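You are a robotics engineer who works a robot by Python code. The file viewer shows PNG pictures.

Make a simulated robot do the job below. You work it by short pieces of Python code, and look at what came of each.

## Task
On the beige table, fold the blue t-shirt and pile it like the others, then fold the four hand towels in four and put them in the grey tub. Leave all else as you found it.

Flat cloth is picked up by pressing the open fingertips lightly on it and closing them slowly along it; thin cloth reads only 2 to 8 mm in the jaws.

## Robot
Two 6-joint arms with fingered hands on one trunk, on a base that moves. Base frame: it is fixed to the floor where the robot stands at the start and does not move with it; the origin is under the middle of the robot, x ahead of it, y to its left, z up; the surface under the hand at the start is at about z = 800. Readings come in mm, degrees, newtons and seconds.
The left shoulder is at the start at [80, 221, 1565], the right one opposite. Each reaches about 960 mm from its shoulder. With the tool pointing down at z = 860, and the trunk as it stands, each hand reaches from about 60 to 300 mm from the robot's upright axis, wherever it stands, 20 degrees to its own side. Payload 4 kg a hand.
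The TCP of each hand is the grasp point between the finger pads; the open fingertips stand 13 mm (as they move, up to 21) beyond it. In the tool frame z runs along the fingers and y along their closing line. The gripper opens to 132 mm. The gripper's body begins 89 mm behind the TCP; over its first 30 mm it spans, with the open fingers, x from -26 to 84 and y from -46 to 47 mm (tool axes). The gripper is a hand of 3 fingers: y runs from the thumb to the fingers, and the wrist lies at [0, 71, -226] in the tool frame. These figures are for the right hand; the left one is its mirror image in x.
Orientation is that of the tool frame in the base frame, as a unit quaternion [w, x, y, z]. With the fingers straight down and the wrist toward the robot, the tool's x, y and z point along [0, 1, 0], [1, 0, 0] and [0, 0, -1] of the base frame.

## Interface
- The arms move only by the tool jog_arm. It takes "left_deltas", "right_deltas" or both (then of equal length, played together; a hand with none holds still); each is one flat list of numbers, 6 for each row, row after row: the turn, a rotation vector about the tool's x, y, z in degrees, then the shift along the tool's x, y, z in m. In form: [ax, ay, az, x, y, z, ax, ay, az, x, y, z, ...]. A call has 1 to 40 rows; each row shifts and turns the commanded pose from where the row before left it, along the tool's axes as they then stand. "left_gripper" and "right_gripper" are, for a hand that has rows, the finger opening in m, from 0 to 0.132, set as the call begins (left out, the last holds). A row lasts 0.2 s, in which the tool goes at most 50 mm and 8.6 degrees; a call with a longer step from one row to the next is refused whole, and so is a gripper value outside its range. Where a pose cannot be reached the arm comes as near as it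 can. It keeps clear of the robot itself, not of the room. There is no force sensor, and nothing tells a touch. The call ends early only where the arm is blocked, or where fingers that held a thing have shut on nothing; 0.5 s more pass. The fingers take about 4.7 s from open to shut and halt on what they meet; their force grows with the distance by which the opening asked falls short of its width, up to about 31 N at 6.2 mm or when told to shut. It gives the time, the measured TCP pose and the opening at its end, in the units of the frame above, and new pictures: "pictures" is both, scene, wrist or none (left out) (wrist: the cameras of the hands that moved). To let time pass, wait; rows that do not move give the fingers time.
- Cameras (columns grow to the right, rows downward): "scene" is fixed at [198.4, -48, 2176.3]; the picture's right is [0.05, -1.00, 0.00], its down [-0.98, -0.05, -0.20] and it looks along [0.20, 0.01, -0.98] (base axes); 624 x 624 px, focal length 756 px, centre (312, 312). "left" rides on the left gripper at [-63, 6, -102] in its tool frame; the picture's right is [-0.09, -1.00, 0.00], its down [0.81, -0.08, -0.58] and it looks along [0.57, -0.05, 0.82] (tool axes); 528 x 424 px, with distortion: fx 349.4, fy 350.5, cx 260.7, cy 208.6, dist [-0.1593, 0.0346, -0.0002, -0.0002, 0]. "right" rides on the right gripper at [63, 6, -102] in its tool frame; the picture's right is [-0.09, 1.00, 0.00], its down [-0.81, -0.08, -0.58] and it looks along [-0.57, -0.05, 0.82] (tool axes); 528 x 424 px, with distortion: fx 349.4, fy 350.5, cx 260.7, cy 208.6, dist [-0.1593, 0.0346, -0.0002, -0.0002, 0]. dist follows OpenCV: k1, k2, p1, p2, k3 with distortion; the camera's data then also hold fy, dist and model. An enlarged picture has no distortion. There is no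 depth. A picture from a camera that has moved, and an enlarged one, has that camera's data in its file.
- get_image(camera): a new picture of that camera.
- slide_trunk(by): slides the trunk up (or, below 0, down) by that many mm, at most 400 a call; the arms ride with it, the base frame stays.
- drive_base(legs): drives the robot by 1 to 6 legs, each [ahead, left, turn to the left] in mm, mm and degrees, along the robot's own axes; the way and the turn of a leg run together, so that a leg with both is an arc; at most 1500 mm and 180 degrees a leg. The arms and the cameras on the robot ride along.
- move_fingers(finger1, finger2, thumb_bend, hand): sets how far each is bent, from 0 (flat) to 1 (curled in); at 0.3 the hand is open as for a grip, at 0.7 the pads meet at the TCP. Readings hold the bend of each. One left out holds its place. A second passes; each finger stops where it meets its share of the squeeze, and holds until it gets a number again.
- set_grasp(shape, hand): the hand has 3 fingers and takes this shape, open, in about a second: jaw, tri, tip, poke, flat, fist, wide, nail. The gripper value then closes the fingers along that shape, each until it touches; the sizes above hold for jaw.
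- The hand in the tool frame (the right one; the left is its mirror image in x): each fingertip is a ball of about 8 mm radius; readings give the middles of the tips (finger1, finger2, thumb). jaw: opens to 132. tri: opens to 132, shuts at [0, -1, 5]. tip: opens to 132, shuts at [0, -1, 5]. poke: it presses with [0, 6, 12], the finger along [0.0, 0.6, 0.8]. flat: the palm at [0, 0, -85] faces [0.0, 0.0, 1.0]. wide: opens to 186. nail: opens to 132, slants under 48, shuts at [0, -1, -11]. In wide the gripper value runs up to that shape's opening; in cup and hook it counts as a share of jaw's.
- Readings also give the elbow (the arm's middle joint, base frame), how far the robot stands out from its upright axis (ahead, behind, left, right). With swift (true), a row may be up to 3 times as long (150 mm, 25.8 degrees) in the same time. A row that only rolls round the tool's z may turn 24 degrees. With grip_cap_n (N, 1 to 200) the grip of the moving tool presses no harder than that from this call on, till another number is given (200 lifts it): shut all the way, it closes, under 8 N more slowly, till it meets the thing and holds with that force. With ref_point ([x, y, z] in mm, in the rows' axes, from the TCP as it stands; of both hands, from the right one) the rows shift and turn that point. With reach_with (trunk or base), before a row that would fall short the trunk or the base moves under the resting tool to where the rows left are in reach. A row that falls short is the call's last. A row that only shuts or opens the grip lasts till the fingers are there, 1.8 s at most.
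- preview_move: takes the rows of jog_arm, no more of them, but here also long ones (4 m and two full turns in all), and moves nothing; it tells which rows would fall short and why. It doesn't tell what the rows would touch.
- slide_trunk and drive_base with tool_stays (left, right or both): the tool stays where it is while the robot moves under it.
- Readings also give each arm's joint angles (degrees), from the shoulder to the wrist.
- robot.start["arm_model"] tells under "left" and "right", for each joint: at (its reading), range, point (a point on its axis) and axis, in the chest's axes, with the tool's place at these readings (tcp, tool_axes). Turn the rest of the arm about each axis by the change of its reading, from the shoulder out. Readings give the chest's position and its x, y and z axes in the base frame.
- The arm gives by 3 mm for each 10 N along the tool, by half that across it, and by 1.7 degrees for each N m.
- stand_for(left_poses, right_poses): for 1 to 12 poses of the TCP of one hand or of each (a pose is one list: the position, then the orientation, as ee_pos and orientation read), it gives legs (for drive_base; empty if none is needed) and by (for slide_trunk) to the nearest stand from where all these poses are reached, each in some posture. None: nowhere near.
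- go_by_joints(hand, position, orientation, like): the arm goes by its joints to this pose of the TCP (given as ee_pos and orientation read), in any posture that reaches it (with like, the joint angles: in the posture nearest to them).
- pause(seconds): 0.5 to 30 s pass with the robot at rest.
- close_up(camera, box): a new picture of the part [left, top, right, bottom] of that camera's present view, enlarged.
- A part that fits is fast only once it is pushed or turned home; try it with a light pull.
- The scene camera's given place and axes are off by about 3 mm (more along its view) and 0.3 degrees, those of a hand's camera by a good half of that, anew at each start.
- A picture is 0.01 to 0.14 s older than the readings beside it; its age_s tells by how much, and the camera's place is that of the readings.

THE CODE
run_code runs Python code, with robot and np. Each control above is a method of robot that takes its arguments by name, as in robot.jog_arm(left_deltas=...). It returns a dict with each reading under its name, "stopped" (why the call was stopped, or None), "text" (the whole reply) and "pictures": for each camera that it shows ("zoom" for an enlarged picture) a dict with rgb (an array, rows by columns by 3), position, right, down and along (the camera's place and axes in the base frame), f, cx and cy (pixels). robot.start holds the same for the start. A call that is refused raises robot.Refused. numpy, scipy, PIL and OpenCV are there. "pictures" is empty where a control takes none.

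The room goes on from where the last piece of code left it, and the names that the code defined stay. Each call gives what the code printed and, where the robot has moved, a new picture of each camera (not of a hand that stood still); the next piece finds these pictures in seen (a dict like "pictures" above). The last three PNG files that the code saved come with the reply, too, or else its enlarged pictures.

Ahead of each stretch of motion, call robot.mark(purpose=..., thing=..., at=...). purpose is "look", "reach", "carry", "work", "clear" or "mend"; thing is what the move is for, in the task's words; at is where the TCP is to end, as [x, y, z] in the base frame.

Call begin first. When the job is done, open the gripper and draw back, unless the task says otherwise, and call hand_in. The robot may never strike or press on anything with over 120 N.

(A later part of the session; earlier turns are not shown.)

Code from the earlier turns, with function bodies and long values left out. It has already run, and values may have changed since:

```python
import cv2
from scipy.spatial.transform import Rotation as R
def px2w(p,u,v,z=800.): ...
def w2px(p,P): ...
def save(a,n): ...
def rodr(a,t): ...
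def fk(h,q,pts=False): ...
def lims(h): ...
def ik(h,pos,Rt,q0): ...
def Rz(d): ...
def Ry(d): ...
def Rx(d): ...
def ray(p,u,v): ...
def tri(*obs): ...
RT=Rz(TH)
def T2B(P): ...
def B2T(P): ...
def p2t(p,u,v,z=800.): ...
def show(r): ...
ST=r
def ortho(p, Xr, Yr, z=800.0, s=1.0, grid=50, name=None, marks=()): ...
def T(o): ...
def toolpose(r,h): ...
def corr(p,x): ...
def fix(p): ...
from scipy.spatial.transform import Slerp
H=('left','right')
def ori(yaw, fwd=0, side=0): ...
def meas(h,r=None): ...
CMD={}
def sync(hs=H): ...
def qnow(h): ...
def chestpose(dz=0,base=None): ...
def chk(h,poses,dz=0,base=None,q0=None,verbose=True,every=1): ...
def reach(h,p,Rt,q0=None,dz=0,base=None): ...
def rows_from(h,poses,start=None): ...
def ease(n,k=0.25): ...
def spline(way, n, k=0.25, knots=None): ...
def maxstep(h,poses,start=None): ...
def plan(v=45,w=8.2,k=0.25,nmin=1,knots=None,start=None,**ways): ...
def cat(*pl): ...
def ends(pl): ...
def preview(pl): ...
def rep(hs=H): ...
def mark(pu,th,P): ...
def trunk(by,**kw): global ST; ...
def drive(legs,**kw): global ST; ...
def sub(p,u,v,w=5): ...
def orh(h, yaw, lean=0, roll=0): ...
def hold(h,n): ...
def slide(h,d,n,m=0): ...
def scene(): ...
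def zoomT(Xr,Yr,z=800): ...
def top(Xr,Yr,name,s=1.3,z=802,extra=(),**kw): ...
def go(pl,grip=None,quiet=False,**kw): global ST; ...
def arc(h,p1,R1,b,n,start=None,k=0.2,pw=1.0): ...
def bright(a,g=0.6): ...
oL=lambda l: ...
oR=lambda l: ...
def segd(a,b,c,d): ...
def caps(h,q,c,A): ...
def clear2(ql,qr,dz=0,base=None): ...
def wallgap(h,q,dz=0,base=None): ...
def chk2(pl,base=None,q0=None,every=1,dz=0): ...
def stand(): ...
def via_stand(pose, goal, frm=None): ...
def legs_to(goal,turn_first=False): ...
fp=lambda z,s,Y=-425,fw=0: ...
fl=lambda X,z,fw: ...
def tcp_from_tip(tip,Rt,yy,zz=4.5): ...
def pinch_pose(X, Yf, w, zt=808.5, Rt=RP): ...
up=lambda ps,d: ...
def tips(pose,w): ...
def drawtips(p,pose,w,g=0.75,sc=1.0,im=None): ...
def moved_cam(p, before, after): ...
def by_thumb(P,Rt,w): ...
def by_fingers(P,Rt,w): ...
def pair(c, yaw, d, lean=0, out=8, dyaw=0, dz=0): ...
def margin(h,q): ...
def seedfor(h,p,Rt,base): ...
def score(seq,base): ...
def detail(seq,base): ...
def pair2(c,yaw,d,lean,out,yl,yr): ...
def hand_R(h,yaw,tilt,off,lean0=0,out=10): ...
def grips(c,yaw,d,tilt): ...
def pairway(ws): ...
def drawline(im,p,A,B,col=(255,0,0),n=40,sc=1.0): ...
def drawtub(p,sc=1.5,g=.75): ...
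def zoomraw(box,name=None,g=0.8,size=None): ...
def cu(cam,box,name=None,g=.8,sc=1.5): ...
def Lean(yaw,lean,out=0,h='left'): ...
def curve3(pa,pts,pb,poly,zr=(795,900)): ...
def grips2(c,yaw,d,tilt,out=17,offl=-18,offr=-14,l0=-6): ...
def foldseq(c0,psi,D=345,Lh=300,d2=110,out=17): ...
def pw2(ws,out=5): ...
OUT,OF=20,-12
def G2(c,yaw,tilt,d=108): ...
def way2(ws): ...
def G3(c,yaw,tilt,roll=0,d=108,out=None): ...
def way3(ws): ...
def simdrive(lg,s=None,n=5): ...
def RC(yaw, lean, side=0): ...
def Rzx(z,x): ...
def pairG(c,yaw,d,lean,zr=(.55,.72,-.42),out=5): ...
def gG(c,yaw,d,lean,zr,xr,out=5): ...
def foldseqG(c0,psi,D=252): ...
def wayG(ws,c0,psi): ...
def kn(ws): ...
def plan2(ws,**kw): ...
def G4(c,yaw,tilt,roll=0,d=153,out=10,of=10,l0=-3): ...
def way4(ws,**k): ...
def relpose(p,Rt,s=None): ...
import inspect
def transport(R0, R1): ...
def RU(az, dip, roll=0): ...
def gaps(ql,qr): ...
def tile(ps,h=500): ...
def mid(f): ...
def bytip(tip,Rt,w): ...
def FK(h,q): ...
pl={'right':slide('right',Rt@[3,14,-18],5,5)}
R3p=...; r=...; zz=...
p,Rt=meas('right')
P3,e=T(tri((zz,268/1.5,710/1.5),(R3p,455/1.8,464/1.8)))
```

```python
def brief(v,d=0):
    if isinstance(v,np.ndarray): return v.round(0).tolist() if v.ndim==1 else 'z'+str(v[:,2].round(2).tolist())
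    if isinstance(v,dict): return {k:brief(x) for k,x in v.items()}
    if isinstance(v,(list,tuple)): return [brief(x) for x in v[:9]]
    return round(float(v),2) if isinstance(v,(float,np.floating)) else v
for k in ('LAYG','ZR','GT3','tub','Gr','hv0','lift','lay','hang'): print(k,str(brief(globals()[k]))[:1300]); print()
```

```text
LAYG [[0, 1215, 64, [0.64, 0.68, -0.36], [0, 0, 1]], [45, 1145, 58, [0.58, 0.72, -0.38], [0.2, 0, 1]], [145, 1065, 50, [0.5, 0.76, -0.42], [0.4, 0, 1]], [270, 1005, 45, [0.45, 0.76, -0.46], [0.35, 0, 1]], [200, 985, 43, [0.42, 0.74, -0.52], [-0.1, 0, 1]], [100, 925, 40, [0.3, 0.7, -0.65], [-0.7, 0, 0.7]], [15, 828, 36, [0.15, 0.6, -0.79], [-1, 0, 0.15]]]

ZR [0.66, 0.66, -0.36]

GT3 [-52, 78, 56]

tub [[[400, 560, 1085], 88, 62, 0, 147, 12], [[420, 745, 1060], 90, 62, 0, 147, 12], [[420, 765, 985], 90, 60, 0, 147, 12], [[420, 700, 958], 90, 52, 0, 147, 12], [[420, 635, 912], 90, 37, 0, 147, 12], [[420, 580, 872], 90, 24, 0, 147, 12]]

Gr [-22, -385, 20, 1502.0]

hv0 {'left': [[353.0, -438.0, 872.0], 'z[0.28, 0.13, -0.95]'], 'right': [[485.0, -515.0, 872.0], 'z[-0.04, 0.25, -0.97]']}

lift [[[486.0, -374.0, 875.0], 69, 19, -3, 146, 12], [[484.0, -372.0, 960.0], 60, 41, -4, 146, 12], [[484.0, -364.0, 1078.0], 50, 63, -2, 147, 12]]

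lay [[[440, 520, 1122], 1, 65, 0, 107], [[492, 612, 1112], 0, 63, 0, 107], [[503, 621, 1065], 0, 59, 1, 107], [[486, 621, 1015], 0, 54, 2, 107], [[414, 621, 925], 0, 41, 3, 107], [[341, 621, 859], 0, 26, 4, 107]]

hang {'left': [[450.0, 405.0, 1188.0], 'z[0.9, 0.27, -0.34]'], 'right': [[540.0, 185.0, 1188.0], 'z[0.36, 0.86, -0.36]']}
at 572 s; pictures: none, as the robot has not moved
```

```python
base=stand(); DP=240
FOLD=[(0,1250,72),(12,1205,68),(65,1135,60),(160,1050,52),(262,972,47),(205,985,45),(140,960,43),(90,918,40),(32,826,36)]
def foldseq(c0,psi,F=FOLD,d=DP):
    u=Rz(psi)@[1,0,0]; return [pair(np.r_[(np.r_[c0,0]+t*u)[:2],z],psi,d,l,5) for t,z,l in F]
res=[]
for psi in (-30,-15,0):
    for X in (330,380,430):
        for Y in (-380,-450,-520):
            seq=foldseq([X,Y],psi); m=[round(score([s],base)[0]) for s in (seq[0],seq[1],seq[4],seq[8])]; m2=round(score([seq[4]],np.r_[base[:3],1500])[0])
            res.append((min(m),psi,X,Y,m,m2))
for x in sorted(res,reverse=True)[:16]: print(x)
```

```text
(8, -30, 430, -450, [8, 14, 14, 40], 31)
(6, -30, 430, -380, [6, 12, 22, 38], 27)
(5, -30, 380, -520, [5, 12, 22, 44], 28)
(4, -15, 380, -520, [4, 10, 6, 43], 26)
(3, 0, 330, -520, [3, 9, 23, 43], 20)
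(1, -15, 330, -520, [1, 7, 37, 43], 23)
(1, -30, 380, -450, [1, 8, 39, 42], 26)
(-3, -30, 380, -380, [-3, 6, 38, 41], 23)
(-6, -30, 330, -520, [-6, 5, 38, 43], 23)
(-12, -15, 380, -450, [-12, 4, 20, 43], 23)
(-18, 0, 330, -450, [-18, 1, 28, 43], 19)
(-19, 0, 380, -450, [-7, 4, -19, 35], 21)
(-20, -30, 430, -520, [12, 19, -20, 35], 28)
(-22, -30, 330, -450, [-22, 3, 37, 42], 22)
(-25, 0, 380, -520, [7, 12, -25, 31], 22)
(-25, -15, 430, -380, [-2, 6, -25, 29], 24)
at 572 s; pictures: none, as the robot has not moved
```

```python
sync(); c,A=chestpose(); c0=np.array([420,-445,0.]); psi=-30
FIN=pair(c0+[0,0,1258],psi,222,73,5)
WL=[(np.array([575,-445,1283.]),Lean(-14,76,0)@Rz(48)),(np.array([570,-372,1277.]),Lean(-20,74,2)@Rz(26)),(np.array([522,-350,1267.]),Lean(-26,73,4)@Rz(9)),FIN['left']]
WR=[(np.array([470,-450,1092.]),RU(-12,20,-10)),(np.array([440,-484,1140.]),RU(-14,22,-40)),(np.array([395,-520,1205.]),RU(-22,20,-72)),FIN['right']]
ql=qnow('left'); qr=np.array([-40,-5,90,26,-20,60.])
for a,b in zip(WL,WR):
    ql,e1=reach('left',*a,ql); qr,e2=reach('right',*b,qr)
    print(round(np.linalg.norm(a[0]-b[0])),ql.round().astype(int),round(e1),qr.round().astype(int),round(e2),gaps(ql,qr))
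print(RU(-30,17,-90).round(2)); print(FIN['right'][1].round(2))
```

```text
218 [-23   9 116 -49 -97 -13] 0 [-38  -4  96  36 -29  56] 0 [(55, 1, 3), (57, 2, 3)]
220 [ -7   1 129 -22 -95 -14] 0 [-35  -6 112  14 -60  54] 0 [(55, 7, 7), (91, 4, 7)]
221 [  2  -7 137  -1 -97 -12] 0 [-40  -6 126  -9 -88  46] 0 [(60, 7, 7), (104, 5, 7)]
222 [  5 -14 142   9 -96 -11] 0 [ -43   -5  134  -21 -102   34] 0 [(65, 7, 7), (111, 5, 7)]
[[ 0.5   0.25  0.83]
 [ 0.87 -0.15 -0.48]
 [ 0.    0.96 -0.29]]
[[ 0.43  0.25  0.87]
 [ 0.9  -0.15 -0.4 ]
 [ 0.03  0.96 -0.29]]
at 572 s; pictures: none, as the robot has not moved
```

```python
q0=qnow('right'); pf,Rf=FK('right',q0); pm,Rm=meas('right'); dp=pm-pf; dR=Rm@Rf.T
q1,e=reach('right',WR[0][0]-dp,dR.T@WR[0][1],[-38,-4,96,36,-29,56])
pl0,Rl0=CMD['left']; sl=Slerp([0,1],R.from_matrix([Rl0,WL[0][1]]))
A_={'left':[],'right':[]}
for f in (0.06,0.2,0.4,0.6,0.8,1):
    p,Rt=FK('right',q0+(q1-q0)*f); A_['right'].append((p+dp,dR@Rt)); A_['left'].append((pl0+(WL[0][0]-pl0)*f,sl(f).as_matrix()))
ws={'left':WL[1:],'right':WR[1:]}
B_=plan(knots=[0,1,2,2.9],start={h:A_[h][-1] for h in H},w=6.5,k=0.12,**ws)
pl=cat(A_,B_); print([round(np.linalg.norm(a[0]-b[0])) for a,b in zip(pl['left'],pl['right'])])
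QL,_=chk('left',pl['left'],verbose=False); QR,_=chk('right',pl['right'],verbose=False); gp_=[gaps(a,b)[0][0] for a,b in zip(QL,QR)]; print(gp_); print(QR[::2].round().astype(int).tolist())
r=preview(pl)
if 'every row is in reach' in r['text'] and min(gp_)>15:
    mark('work','pink hand towel',FIN['right'][0])
    r=go(pl,pictures='both'); print(ST['left_bend'],ST['right_bend'])
    zz=zoomraw([380,150,624,394],'zz.png',size=1.5)
```

```text
[220, 218, 215, 214, 214, 218, 216, 214, 214, 216, 219, 221, 222, 222, 222, 221, 221, 221, 221, 222, 222]
[58, 54, 48, 46, 48, 55, 53, 48, 47, 50, 54, 57, 58, 59, 59, 60, 60, 61, 63, 64, 65]
[[-47, 7, 66, 25, 16, 66], [-44, 3, 77, 98, 0, -6], [-40, -2, 90, 35, -20, 58], [-37, -4, 98, 33, -33, 57], [-36, -5, 104, 23, -45, 58], [-35, -6, 111, 15, -58, 55], [-37, -6, 117, 6, -70, 53], [-39, -6, 123, -3, -82, 49], [-41, -6, 127, -11, -91, 44], [-42, -6, 131, -17, -97, 39], [-43, -5, 134, -21, -102, 34]]
21 rows: every row is in reach
left fingertips at the last pose, as now bent (base frame): [[545.0, -242.0, 1262.0], [554.0, -219.0, 1262.0], [545.0, -229.0, 1252.0]]
right fingertips at the last pose, as now bent (base frame): [[490.0, -430.0, 1259.0], [485.0, -454.0, 1260.0], [483.0, -441.0, 1250.0]]
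t=577.7 left at [ 474.5 -350.4 1259.8] d [-1.  -1.6  1.8] ang 0.2 w 0.0 q [  4 -14 142   9 -96 -10] tipz [1255.2, 1254.9, 1245.1] cz 1584.6
t=577.7 right at [ 364.8 -540.5 1257.6] d [ 0.3  0.6 -0.4] ang 0.5 w 0.0 q [ -43   -6  134  -21 -102   34] tipz [1250.3, 1251.8, 1242.7] cz 1584.6
[0.71, 0.71, 0.7] [0.72, 0.71, 0.7]
at 578 s; pictures: scene, right, left, zz.png
```

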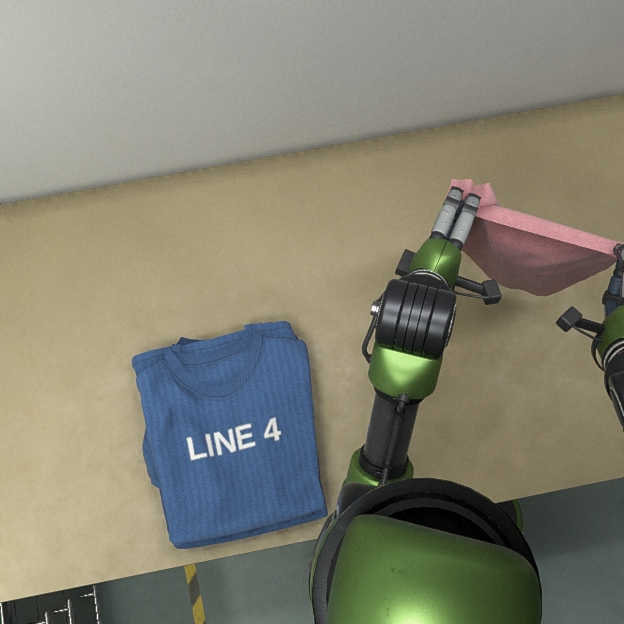

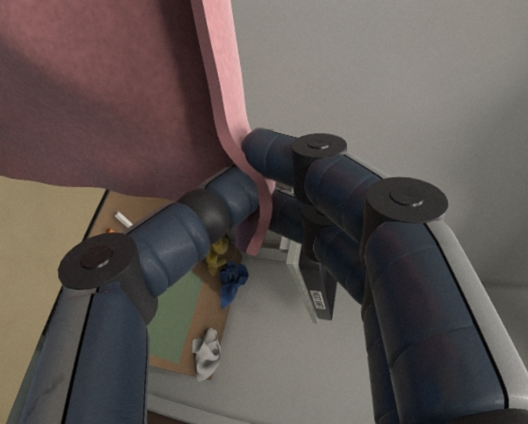

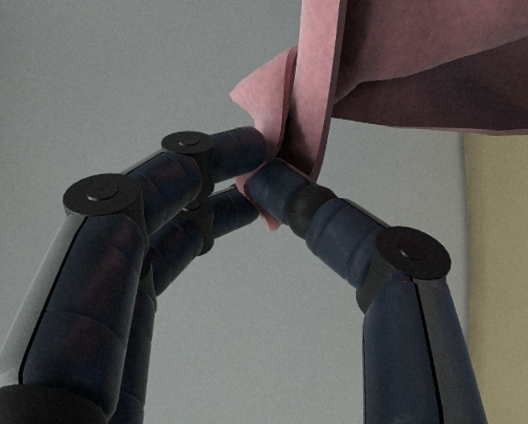

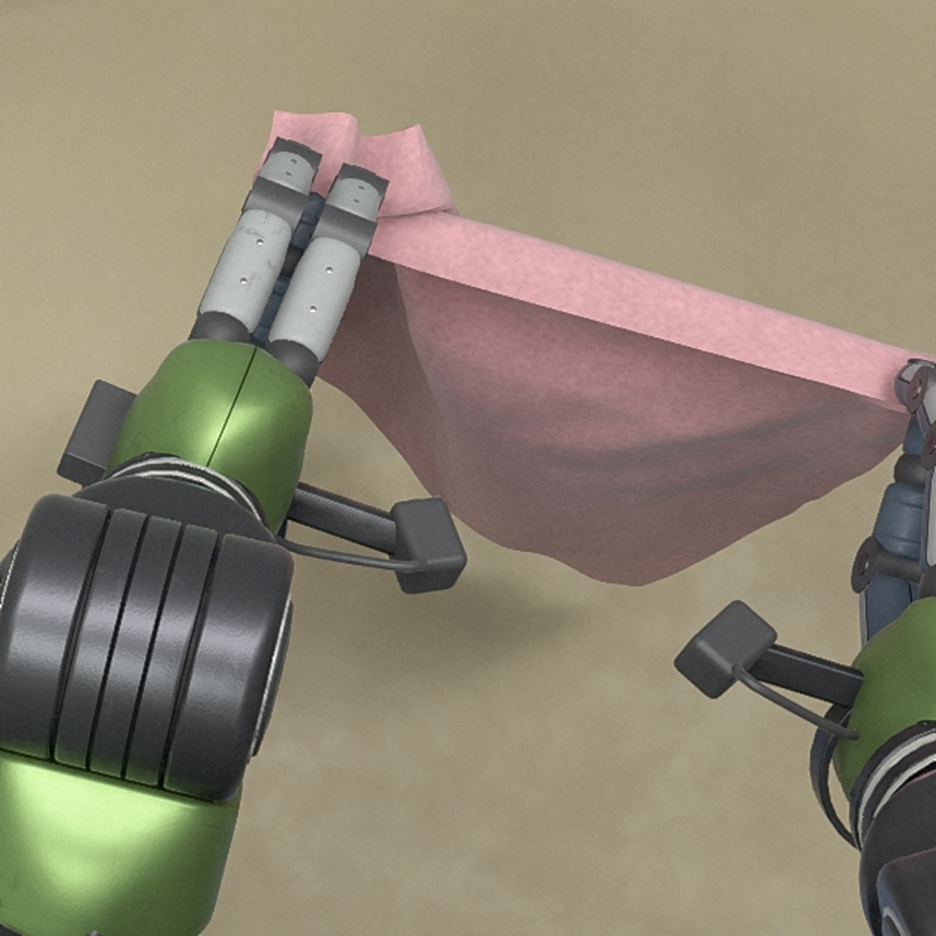

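```python
u_=Rz(psi)@[1,0,0]; v_=Rz(psi)@[0,1,0]
def uvz(P): P=np.asarray(P,float); return np.array([(P-c0)@u_,(P-c0)@v_,P[2]]).round().astype(int).tolist()
for px in ((640,585),(560,565),(500,545),(440,495),(380,425),(320,375),(760,525),(860,475),(420,380),(400,280)):
    print(px,[uvz(B2T(px2w(zz,px[0]/1.5,px[1]/1.5,z))) for z in (850,900,1000,1100,1200)])
Lp=robot.get_image(camera='left')['pictures']['left']; Rp=robot.get_image(camera='right')['pictures']['right']
za=cu('left',[210,0,528,255],'za.png',sc=1.8,g=.7)
z2=zoomraw([430,165,530,265],'z.png',size=1.5)
print(uvz(B2T(Lp['position'])),uvz(meas('left')[0]))
for px in ((340,118),(430,128),(527,134),(345,90),(400,75),(527,40)):
    o,d=ray(Lp,*px); o=B2T(o); d=RT.T@d; d*=np.sign(d@u_); print(px,[uvz(o+d*(t-(o-c0)@u_)/(d@u_)) for t in (-10,10,30,50)])
```

```text
(640, 585) [[38, -125, 850], [22, -113, 900], [-9, -90, 1000], [-41, -66, 1100], [-73, -43, 1200]]
(560, 565) [[35, -87, 850], [19, -77, 900], [-12, -56, 1000], [-43, -36, 1100], [-75, -15, 1200]]
(500, 545) [[35, -57, 850], [19, -48, 900], [-12, -30, 1000], [-43, -12, 1100], [-75, 7, 1200]]
(440, 495) [[49, -24, 850], [33, -16, 900], [0, 0, 1000], [-32, 15, 1100], [-64, 31, 1200]]
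(380, 425) [[72, 13, 850], [55, 19, 900], [21, 32, 1000], [-13, 45, 1100], [-47, 58, 1200]]
(320, 375) [[87, 47, 850], [69, 52, 900], [34, 62, 1000], [-1, 73, 1100], [-37, 83, 1200]]
(760, 525) [[84, -171, 850], [67, -157, 900], [32, -130, 1000], [-3, -104, 1100], [-38, -77, 1200]]
(860, 475) [[124, -209, 850], [105, -194, 900], [67, -165, 1000], [29, -135, 1100], [-9, -105, 1200]]
(420, 380) [[100, 1, 850], [82, 8, 900], [46, 22, 1000], [9, 36, 1100], [-27, 50, 1200]]
(400, 280) [[145, 24, 850], [125, 30, 900], [85, 42, 1000], [46, 54, 1100], [6, 67, 1200]]
[-101, 56, 1298] [0, 109, 1260]
(340, 118) [[-10, 82, 1241], [10, 88, 1229], [30, 93, 1217], [50, 99, 1204]]
(430, 128) [[-10, 84, 1204], [10, 90, 1184], [30, 97, 1163], [50, 103, 1142]]
(527, 134) [[-10, 84, 1146], [10, 91, 1113], [30, 97, 1080], [50, 103, 1047]]
(345, 90) [[-10, 73, 1241], [10, 77, 1229], [30, 81, 1217], [50, 85, 1204]]
(400, 75) [[-10, 67, 1223], [10, 70, 1206], [30, 73, 1190], [50, 75, 1174]]
(527, 40) [[-10, 49, 1169], [10, 48, 1140], [30, 46, 1112], [50, 45, 1084]]
at 582 s; pictures: za.png, z.png
```

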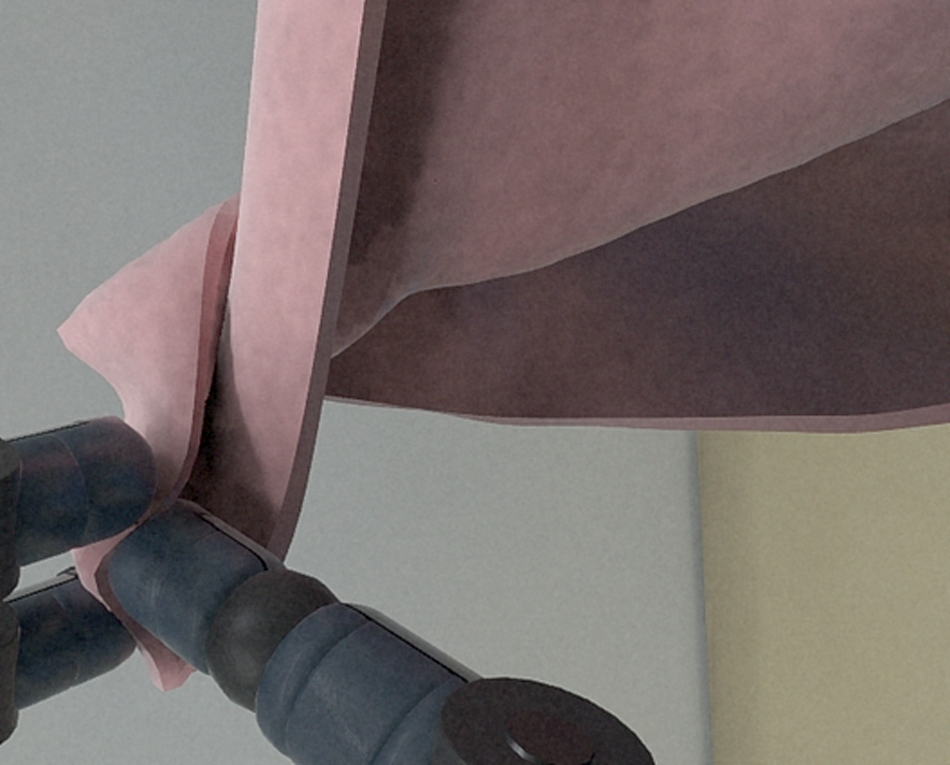

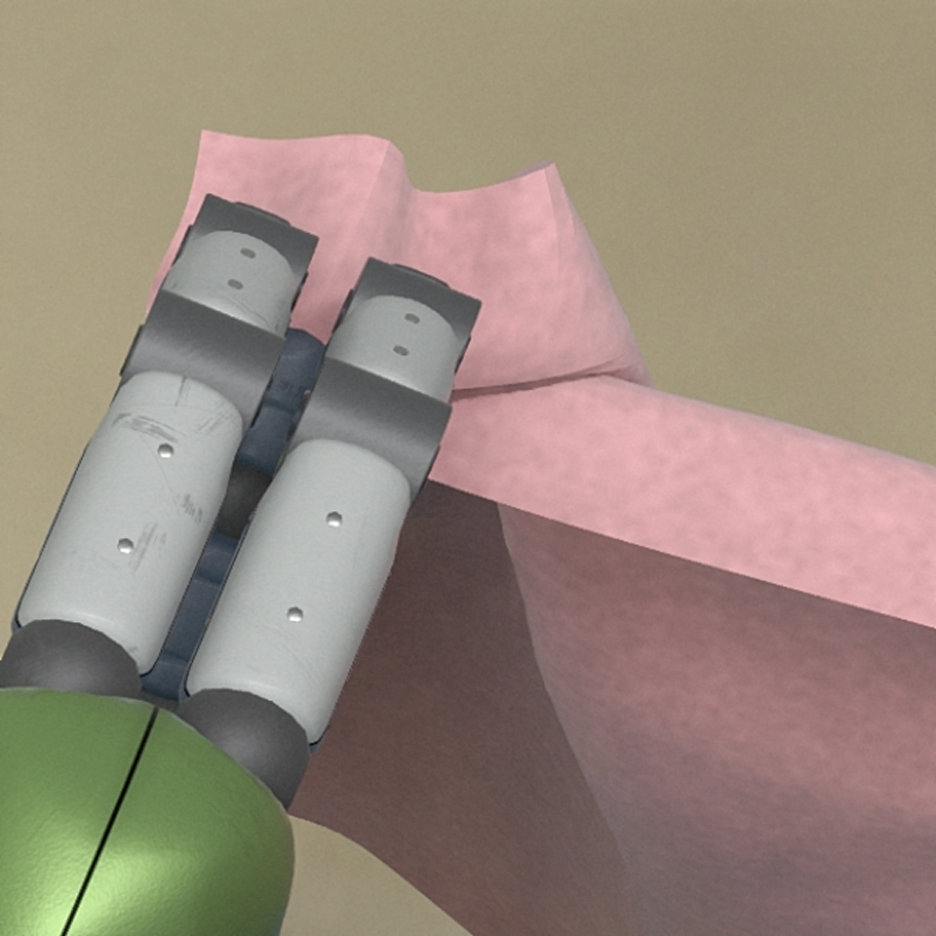

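```python
def FP(t,z,lean,dl=(0,0),d=220,v=0,ps=None):
    ps=psi if ps is None else ps
    g=pair(c0+t*u_+v*v_+[0,0,z],ps,d,lean,5); g['left']=(g['left'][0]+dl[0]*u_+[0,0,dl[1]],g['left'][1]); return g
def FW(L): 
    G=[FP(*x) for x in L]; return {h:[g[h] for g in G] for h in H}
sync()
ws=FW([(-42,1236,70,(0,-18),220),(-36,1188,65,(0,-26),219),(18,1122,60,(-3,-26),219),(112,1046,53,(-8,-25),219),(238,978,47,(-12,-22),219)])
pl=plan2(ws,v=26,k=0.15); print([round(np.linalg.norm(a[0]-b[0])) for a,b in zip(pl['left'],pl['right'])]); chk2(pl,every=3)
r=preview(pl)
```

```text
[220, 220, 221, 221, 221, 220, 220, 220, 221, 221, 221, 221, 221, 221, 221, 221, 221, 220, 220, 220, 220]
0 [465, -345, 1254] e0 [5, -16, 143, 9, -95, -11] wall290 | [355, -535, 1256] e0 [-44, -6, 135, -21, -102, 35] wall400 gap 64
3 [439, -329, 1203] e0 [6, -23, 140, 9, -91, -13] wall316 | [329, -520, 1225] e0 [-48, -10, 134, -20, -103, 40] wall426 gap 66
6 [455, -339, 1135] e0 [4, -20, 129, 7, -88, -12] wall300 | [347, -529, 1162] e0 [-42, -10, 126, -14, -97, 39] wall408 gap 66
9 [499, -364, 1083] e0 [2, -11, 116, 6, -87, -11] wall256 | [393, -556, 1109] e0 [-34, -4, 113, -9, -92, 34] wall362 gap 66
12 [545, -391, 1037] e0 [1, -1, 100, 5, -85, -10] wall210 | [442, -584, 1062] e0 [-28, 3, 99, -5, -88, 29] wall313 gap 66
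15 [595, -420, 999] e0 [0, 9, 82, 5, -81, -9] wall160 | [494, -614, 1023] e0 [-23, 13, 82, -2, -83, 25] wall261 gap 66
18 [649, -451, 967] e0 [-1, 23, 59, 5, -74, -9] wall106 | [549, -646, 989] e0 [-19, 25, 59, 0, -76, 21] wall206 gap 65
20 [670, -463, 956] e0 [-1, 30, 46, 5, -70, -9] wall85 | [571, -659, 978] e0 [-18, 32, 47, 1, -71, 20] wall184 gap 65
21 rows: every row is in reach
left fingertips at the last pose, as now bent (base frame): [[764.0, -304.0, 956.0], [772.0, -282.0, 954.0], [759.0, -290.0, 948.0]]
right fingertips at the last pose, as now bent (base frame): [[719.0, -499.0, 977.0], [714.0, -523.0, 978.0], [709.0, -509.0, 972.0]]
at 582 s; pictures: scene
```

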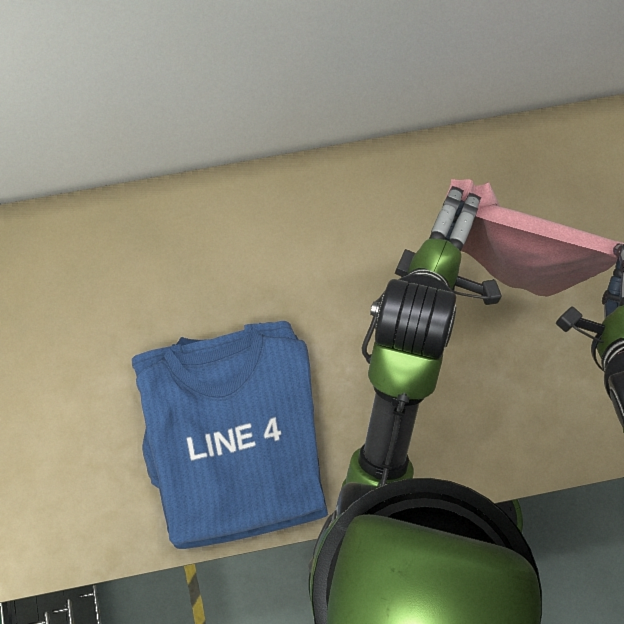

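```python
a=plan2({h:ws[h][:1] for h in H},v=13,k=0.35)
b=plan(knots=[0,75,155,275,418],start={h:a[h][-1] for h in H},v=26,k=0.15,**{h:ws[h][1:] for h in H})
pl=cat(a,b); r=preview(pl)
if 'every row is in reach' in r['text']:
    mark('work','pink hand towel',ws['right'][-1][0])
    r=go(pl,pictures='both'); print(ST['left_bend'],ST['right_bend'])
    zz=top((280,740),(-720,-220),'o.png',s=1.8)
```

```text
28 rows: every row is in reach
left fingertips at the last pose, as now bent (base frame): [[763.0, -304.0, 955.0], [772.0, -282.0, 954.0], [759.0, -290.0, 948.0]]
right fingertips at the last pose, as now bent (base frame): [[718.0, -499.0, 977.0], [714.0, -523.0, 978.0], [709.0, -509.0, 972.0]]
t=588.6 left at [ 670.5 -461.8  955.6] d [-0.   1.3 -0.4] ang 0.5 w 0.0 q [ -1  28  50   5 -71  -9] tipz [948.4, 947.2, 941.2] cz 1584.6
t=588.6 right at [ 570.5 -658.9  978.2] d [-0.9 -0.1  0.2] ang 0.3 w 0.0 q [-18  30  51   0 -72  20] tipz [968.3, 969.1, 963.4] cz 1584.6
[0.71, 0.71, 0.7] [0.72, 0.71, 0.7]
at 589 s; pictures: scene, right, left, o.png
```

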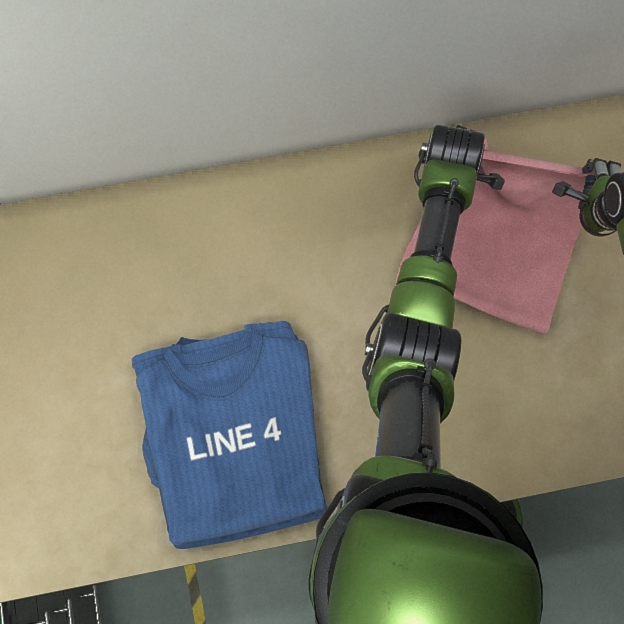

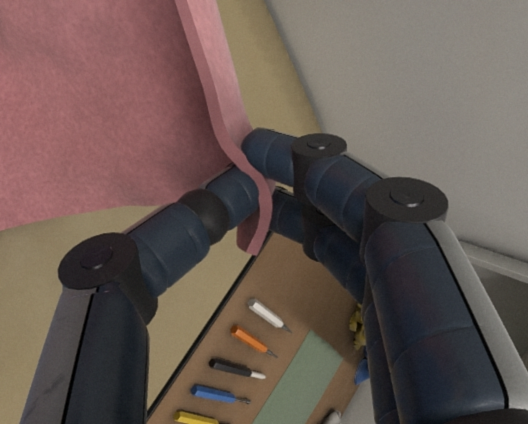

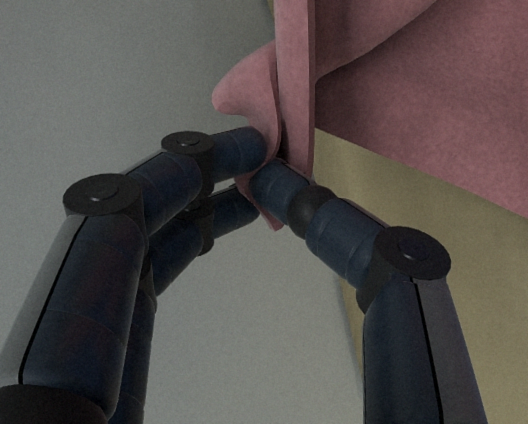

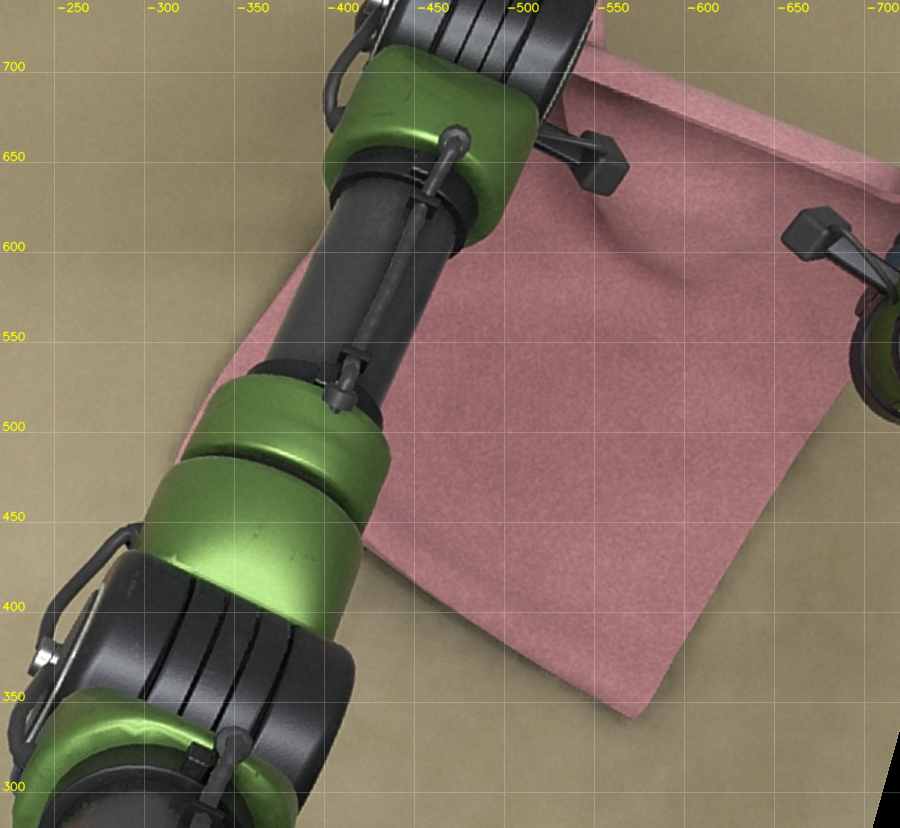

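```python
sync()
ws=FW([(190,988,45,(2,-27),220,-3),(125,962,43,(12,-23),219,-6),(76,921,40,(19,-17),219,-8),(40,871,38,(25,-9),218,-8),(8,827,36,(29,0),218,-8)])
pl=plan2(ws,v=22,k=0.2); print([round(np.linalg.norm(a[0]-b[0])) for a,b in zip(pl['left'],pl['right'])]); chk2(pl,every=4)
r=preview(pl)
if 'every row is in reach' in r['text']:
    mark('work','pink hand towel',ws['right'][-1][0])
    r=go(pl,pictures='both'); print(ST['left_bend'],ST['right_bend'])
    zz=top((280,740),(-720,-220),'o.png',s=1.8,z=810)
    Lp=r['pictures']['left']; Rp=r['pictures']['right']
    save(tile([Lp,Rp],640),'hands.png')
```

```text
[222, 222, 222, 221, 221, 221, 220, 221, 221, 220, 220, 220, 220, 220, 220, 220]
0 [665, -460, 958] e0 [-1, 28, 50, 5, -72, -9] wall90 | [563, -655, 982] e0 [-18, 29, 52, 1, -74, 20] wall192 gap 67
4 [613, -435, 952] e0 [-1, 18, 65, 4, -80, -8] wall142 | [496, -621, 978] e0 [-21, 17, 71, 2, -83, 23] wall259 gap 66
8 [559, -408, 911] e0 [-1, 11, 69, 4, -80, -8] wall196 | [434, -589, 930] e0 [-24, 10, 74, 3, -81, 26] wall321 gap 66
12 [522, -388, 855] e0 [-1, 9, 63, 4, -74, -8] wall233 | [391, -563, 863] e0 [-27, 7, 66, 5, -74, 27] wall364 gap 65
15 [503, -376, 827] e0 [-1, 8, 58, 4, -71, -9] wall252 | [368, -550, 827] e0 [-28, 7, 60, 6, -69, 28] wall387 gap 65
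16 rows: every row is in reach
left fingertips at the last pose, as now bent (base frame): [[579.0, -260.0, 827.0], [587.0, -237.0, 825.0], [574.0, -245.0, 821.0]]
right fingertips at the last pose, as now bent (base frame): [[496.0, -439.0, 825.0], [491.0, -463.0, 826.0], [486.0, -449.0, 821.0]]
t=592.4 left at [ 502.4 -375.   827.8] d [-0.1  1.1  0.8] ang 0.5 w 0.0 q [ -1   8  60   4 -72  -8] tipz [819.3, 817.9, 813.9] cz 1584.6
t=592.4 right at [ 369.6 -551.2  828.8] d [ 1.2 -0.9  1.8] ang 0.3 w 0.0 q [-28   7  61   6 -69  28] tipz [817.9, 818.3, 815.0] cz 1584.6
[0.71, 0.71, 0.7] [0.72, 0.71, 0.7]
at 592 s; pictures: scene, right, left, o.png, hands.png
```

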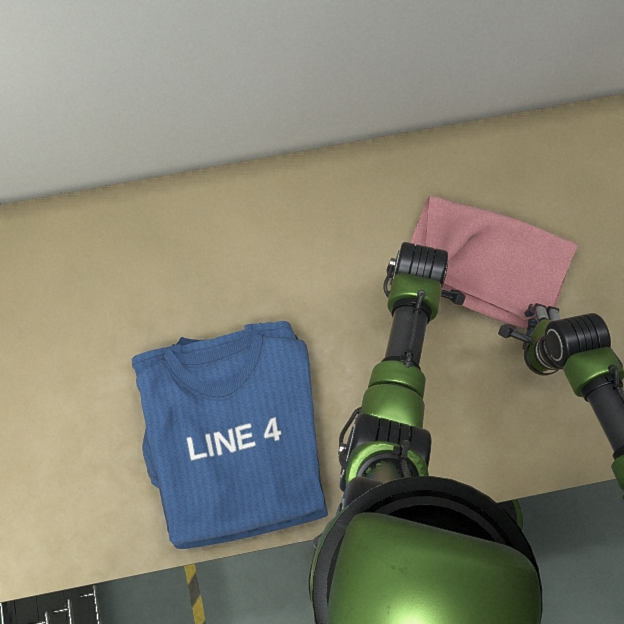

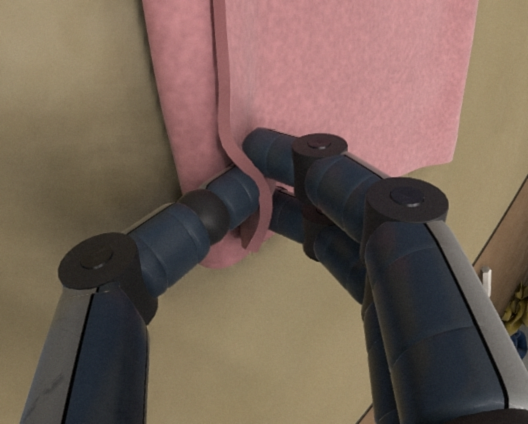

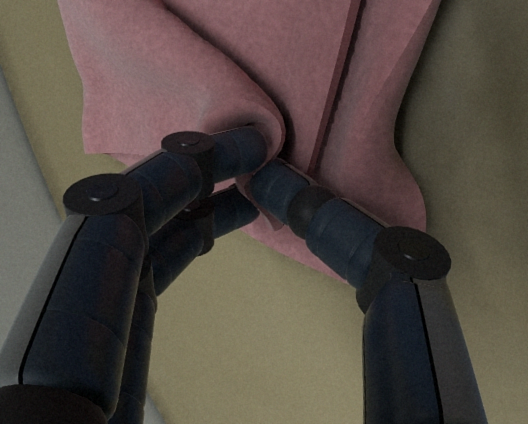

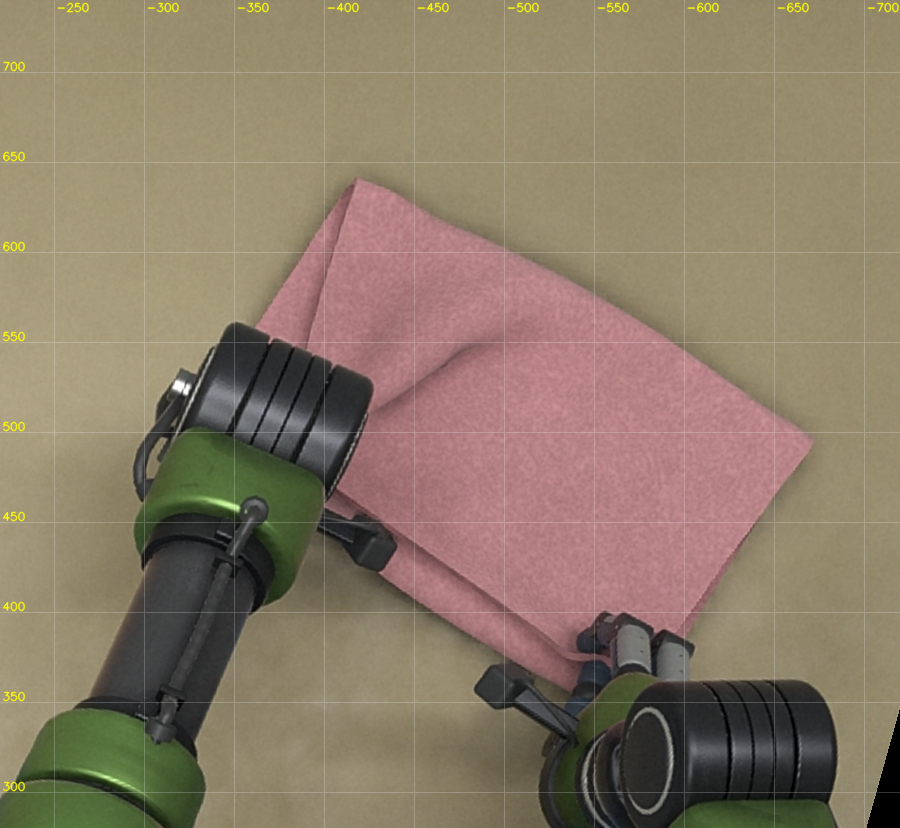

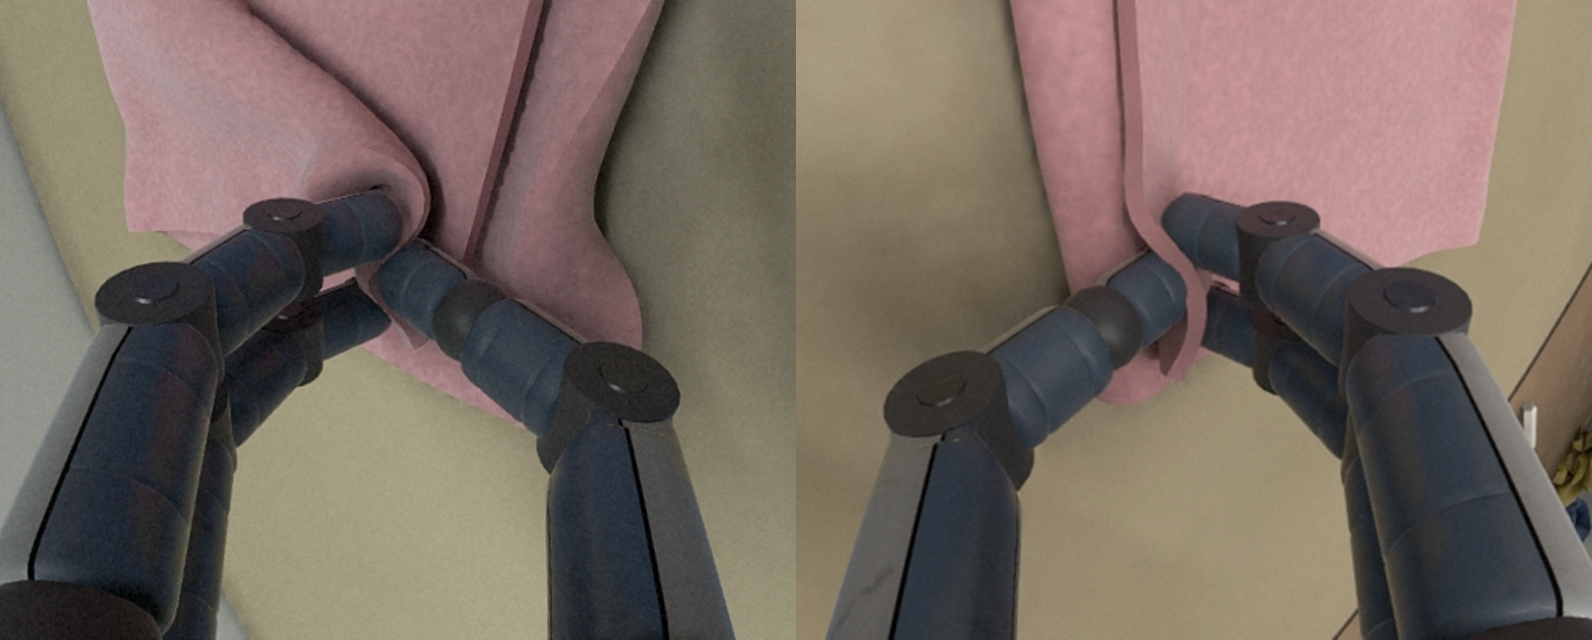

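```python
za=cu('right',[120,100,320,300],'za.png',sc=1.8,g=.7)
zb=cu('left',[300,0,528,320],'zb.png',sc=1.8,g=.6)
z2=zoomraw([440,270,550,350],'z.png',size=1.5)
```

```text
at 592 s; pictures: za.png, zb.png, z.png
```

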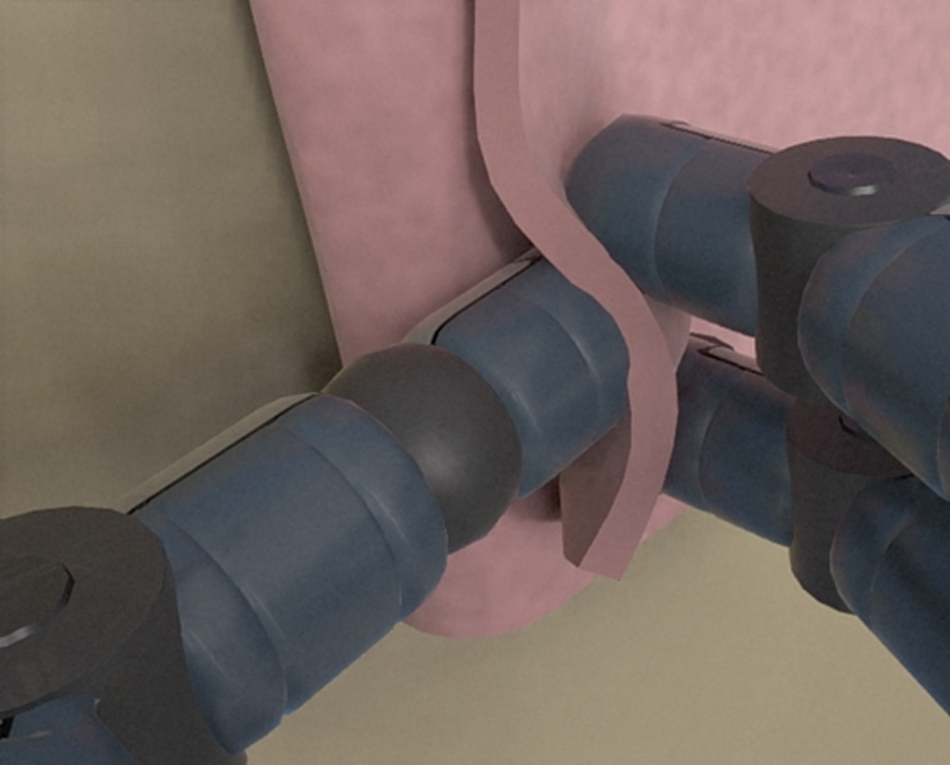

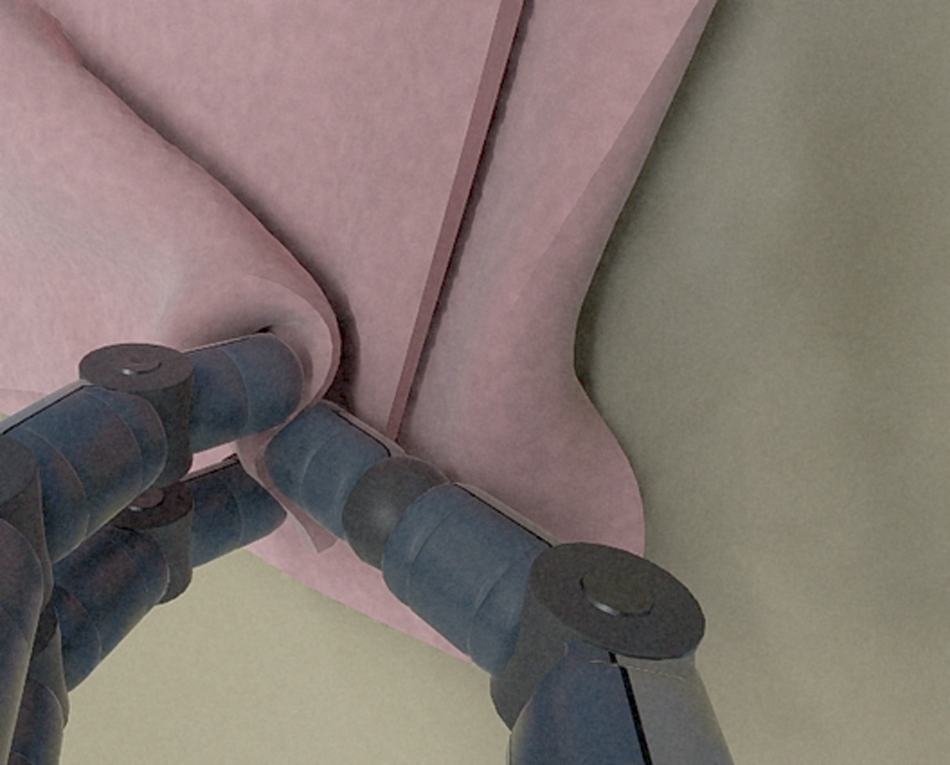

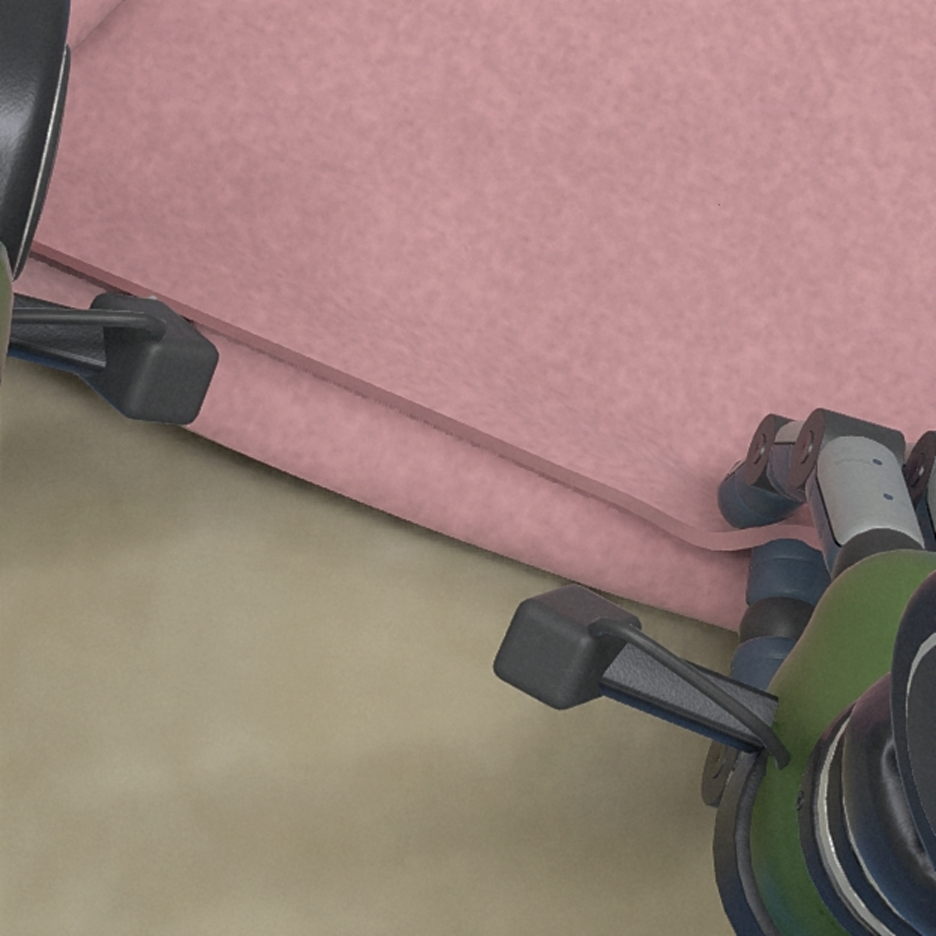

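```python
sync()
ws=FW([(12,900,42,(20,-12),219,-6),(0,1030,53,(5,-24),219,-3),(-25,1150,63,(0,-30),218,0),(-48,1243,70,(0,-32),218,0)])
pl=plan2(ws,v=32,k=0.25); pl=cat(pl,{h:[pl[h][-1]]*2 for h in H}); print([round(np.linalg.norm(a[0]-b[0])) for a,b in zip(pl['left'],pl['right'])]); chk2(pl,every=4)
r=preview(pl)
if 'every row is in reach' in r['text']:
    mark('mend','pink hand towel',ws['right'][-1][0])
    r=go(pl,pictures='both'); print(ST['left_bend'],ST['right_bend'])
    zz=zoomraw([380,170,624,414],'zz.png',size=1.5)
```

```text
[220, 220, 220, 221, 221, 221, 220, 220, 220, 220, 220, 220, 220, 220, 220, 220, 220, 220]
0 [502, -375, 837] e0 [-1, 7, 62, 4, -72, -8] wall253 | [370, -551, 840] e0 [-28, 6, 64, 5, -70, 29] wall384 gap 65
4 [494, -367, 930] e0 [0, -5, 89, 4, -79, -10] wall261 | [371, -549, 947] e0 [-32, -3, 90, 0, -80, 33] wall384 gap 65
8 [470, -350, 1042] e0 [2, -15, 114, 6, -83, -11] wall285 | [359, -538, 1068] e0 [-38, -9, 112, -8, -89, 38] wall396 gap 65
12 [445, -333, 1156] e0 [5, -23, 134, 8, -87, -13] wall310 | [336, -522, 1187] e0 [-46, -10, 130, -17, -99, 41] wall419 gap 66
16 [433, -327, 1211] e0 [6, -24, 142, 9, -89, -13] wall322 | [324, -515, 1243] e0 [-50, -10, 137, -22, -105, 41] wall431 gap 66
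17 [433, -327, 1211] e0 [6, -24, 142, 9, -89, -13] wall322 | [324, -515, 1243] e0 [-50, -10, 137, -22, -105, 41] wall431 gap 66
18 rows: every row is in reach
left fingertips at the last pose, as now bent (base frame): [[502.0, -231.0, 1214.0], [511.0, -209.0, 1214.0], [501.0, -218.0, 1204.0]]
right fingertips at the last pose, as now bent (base frame): [[447.0, -416.0, 1243.0], [441.0, -440.0, 1244.0], [439.0, -427.0, 1236.0]]
t=596.4 left at [ 434.4 -329.8 1211.6] d [ 1.5 -3.2  0.6] ang 0.6 w 0.0 q [  5 -24 143   9 -90 -13] tipz [1206.6, 1206.2, 1196.9] cz 1584.6
t=596.4 right at [ 325.  -516.5 1242. ] d [ 1.1 -1.1 -1. ] ang 0.7 w 0.0 q [ -50   -9  137  -22 -106   41] tipz [1234.3, 1235.7, 1226.6] cz 1584.6
[0.71, 0.71, 0.7] [0.72, 0.71, 0.7]
at 597 s; pictures: scene, right, left, zz.png
```

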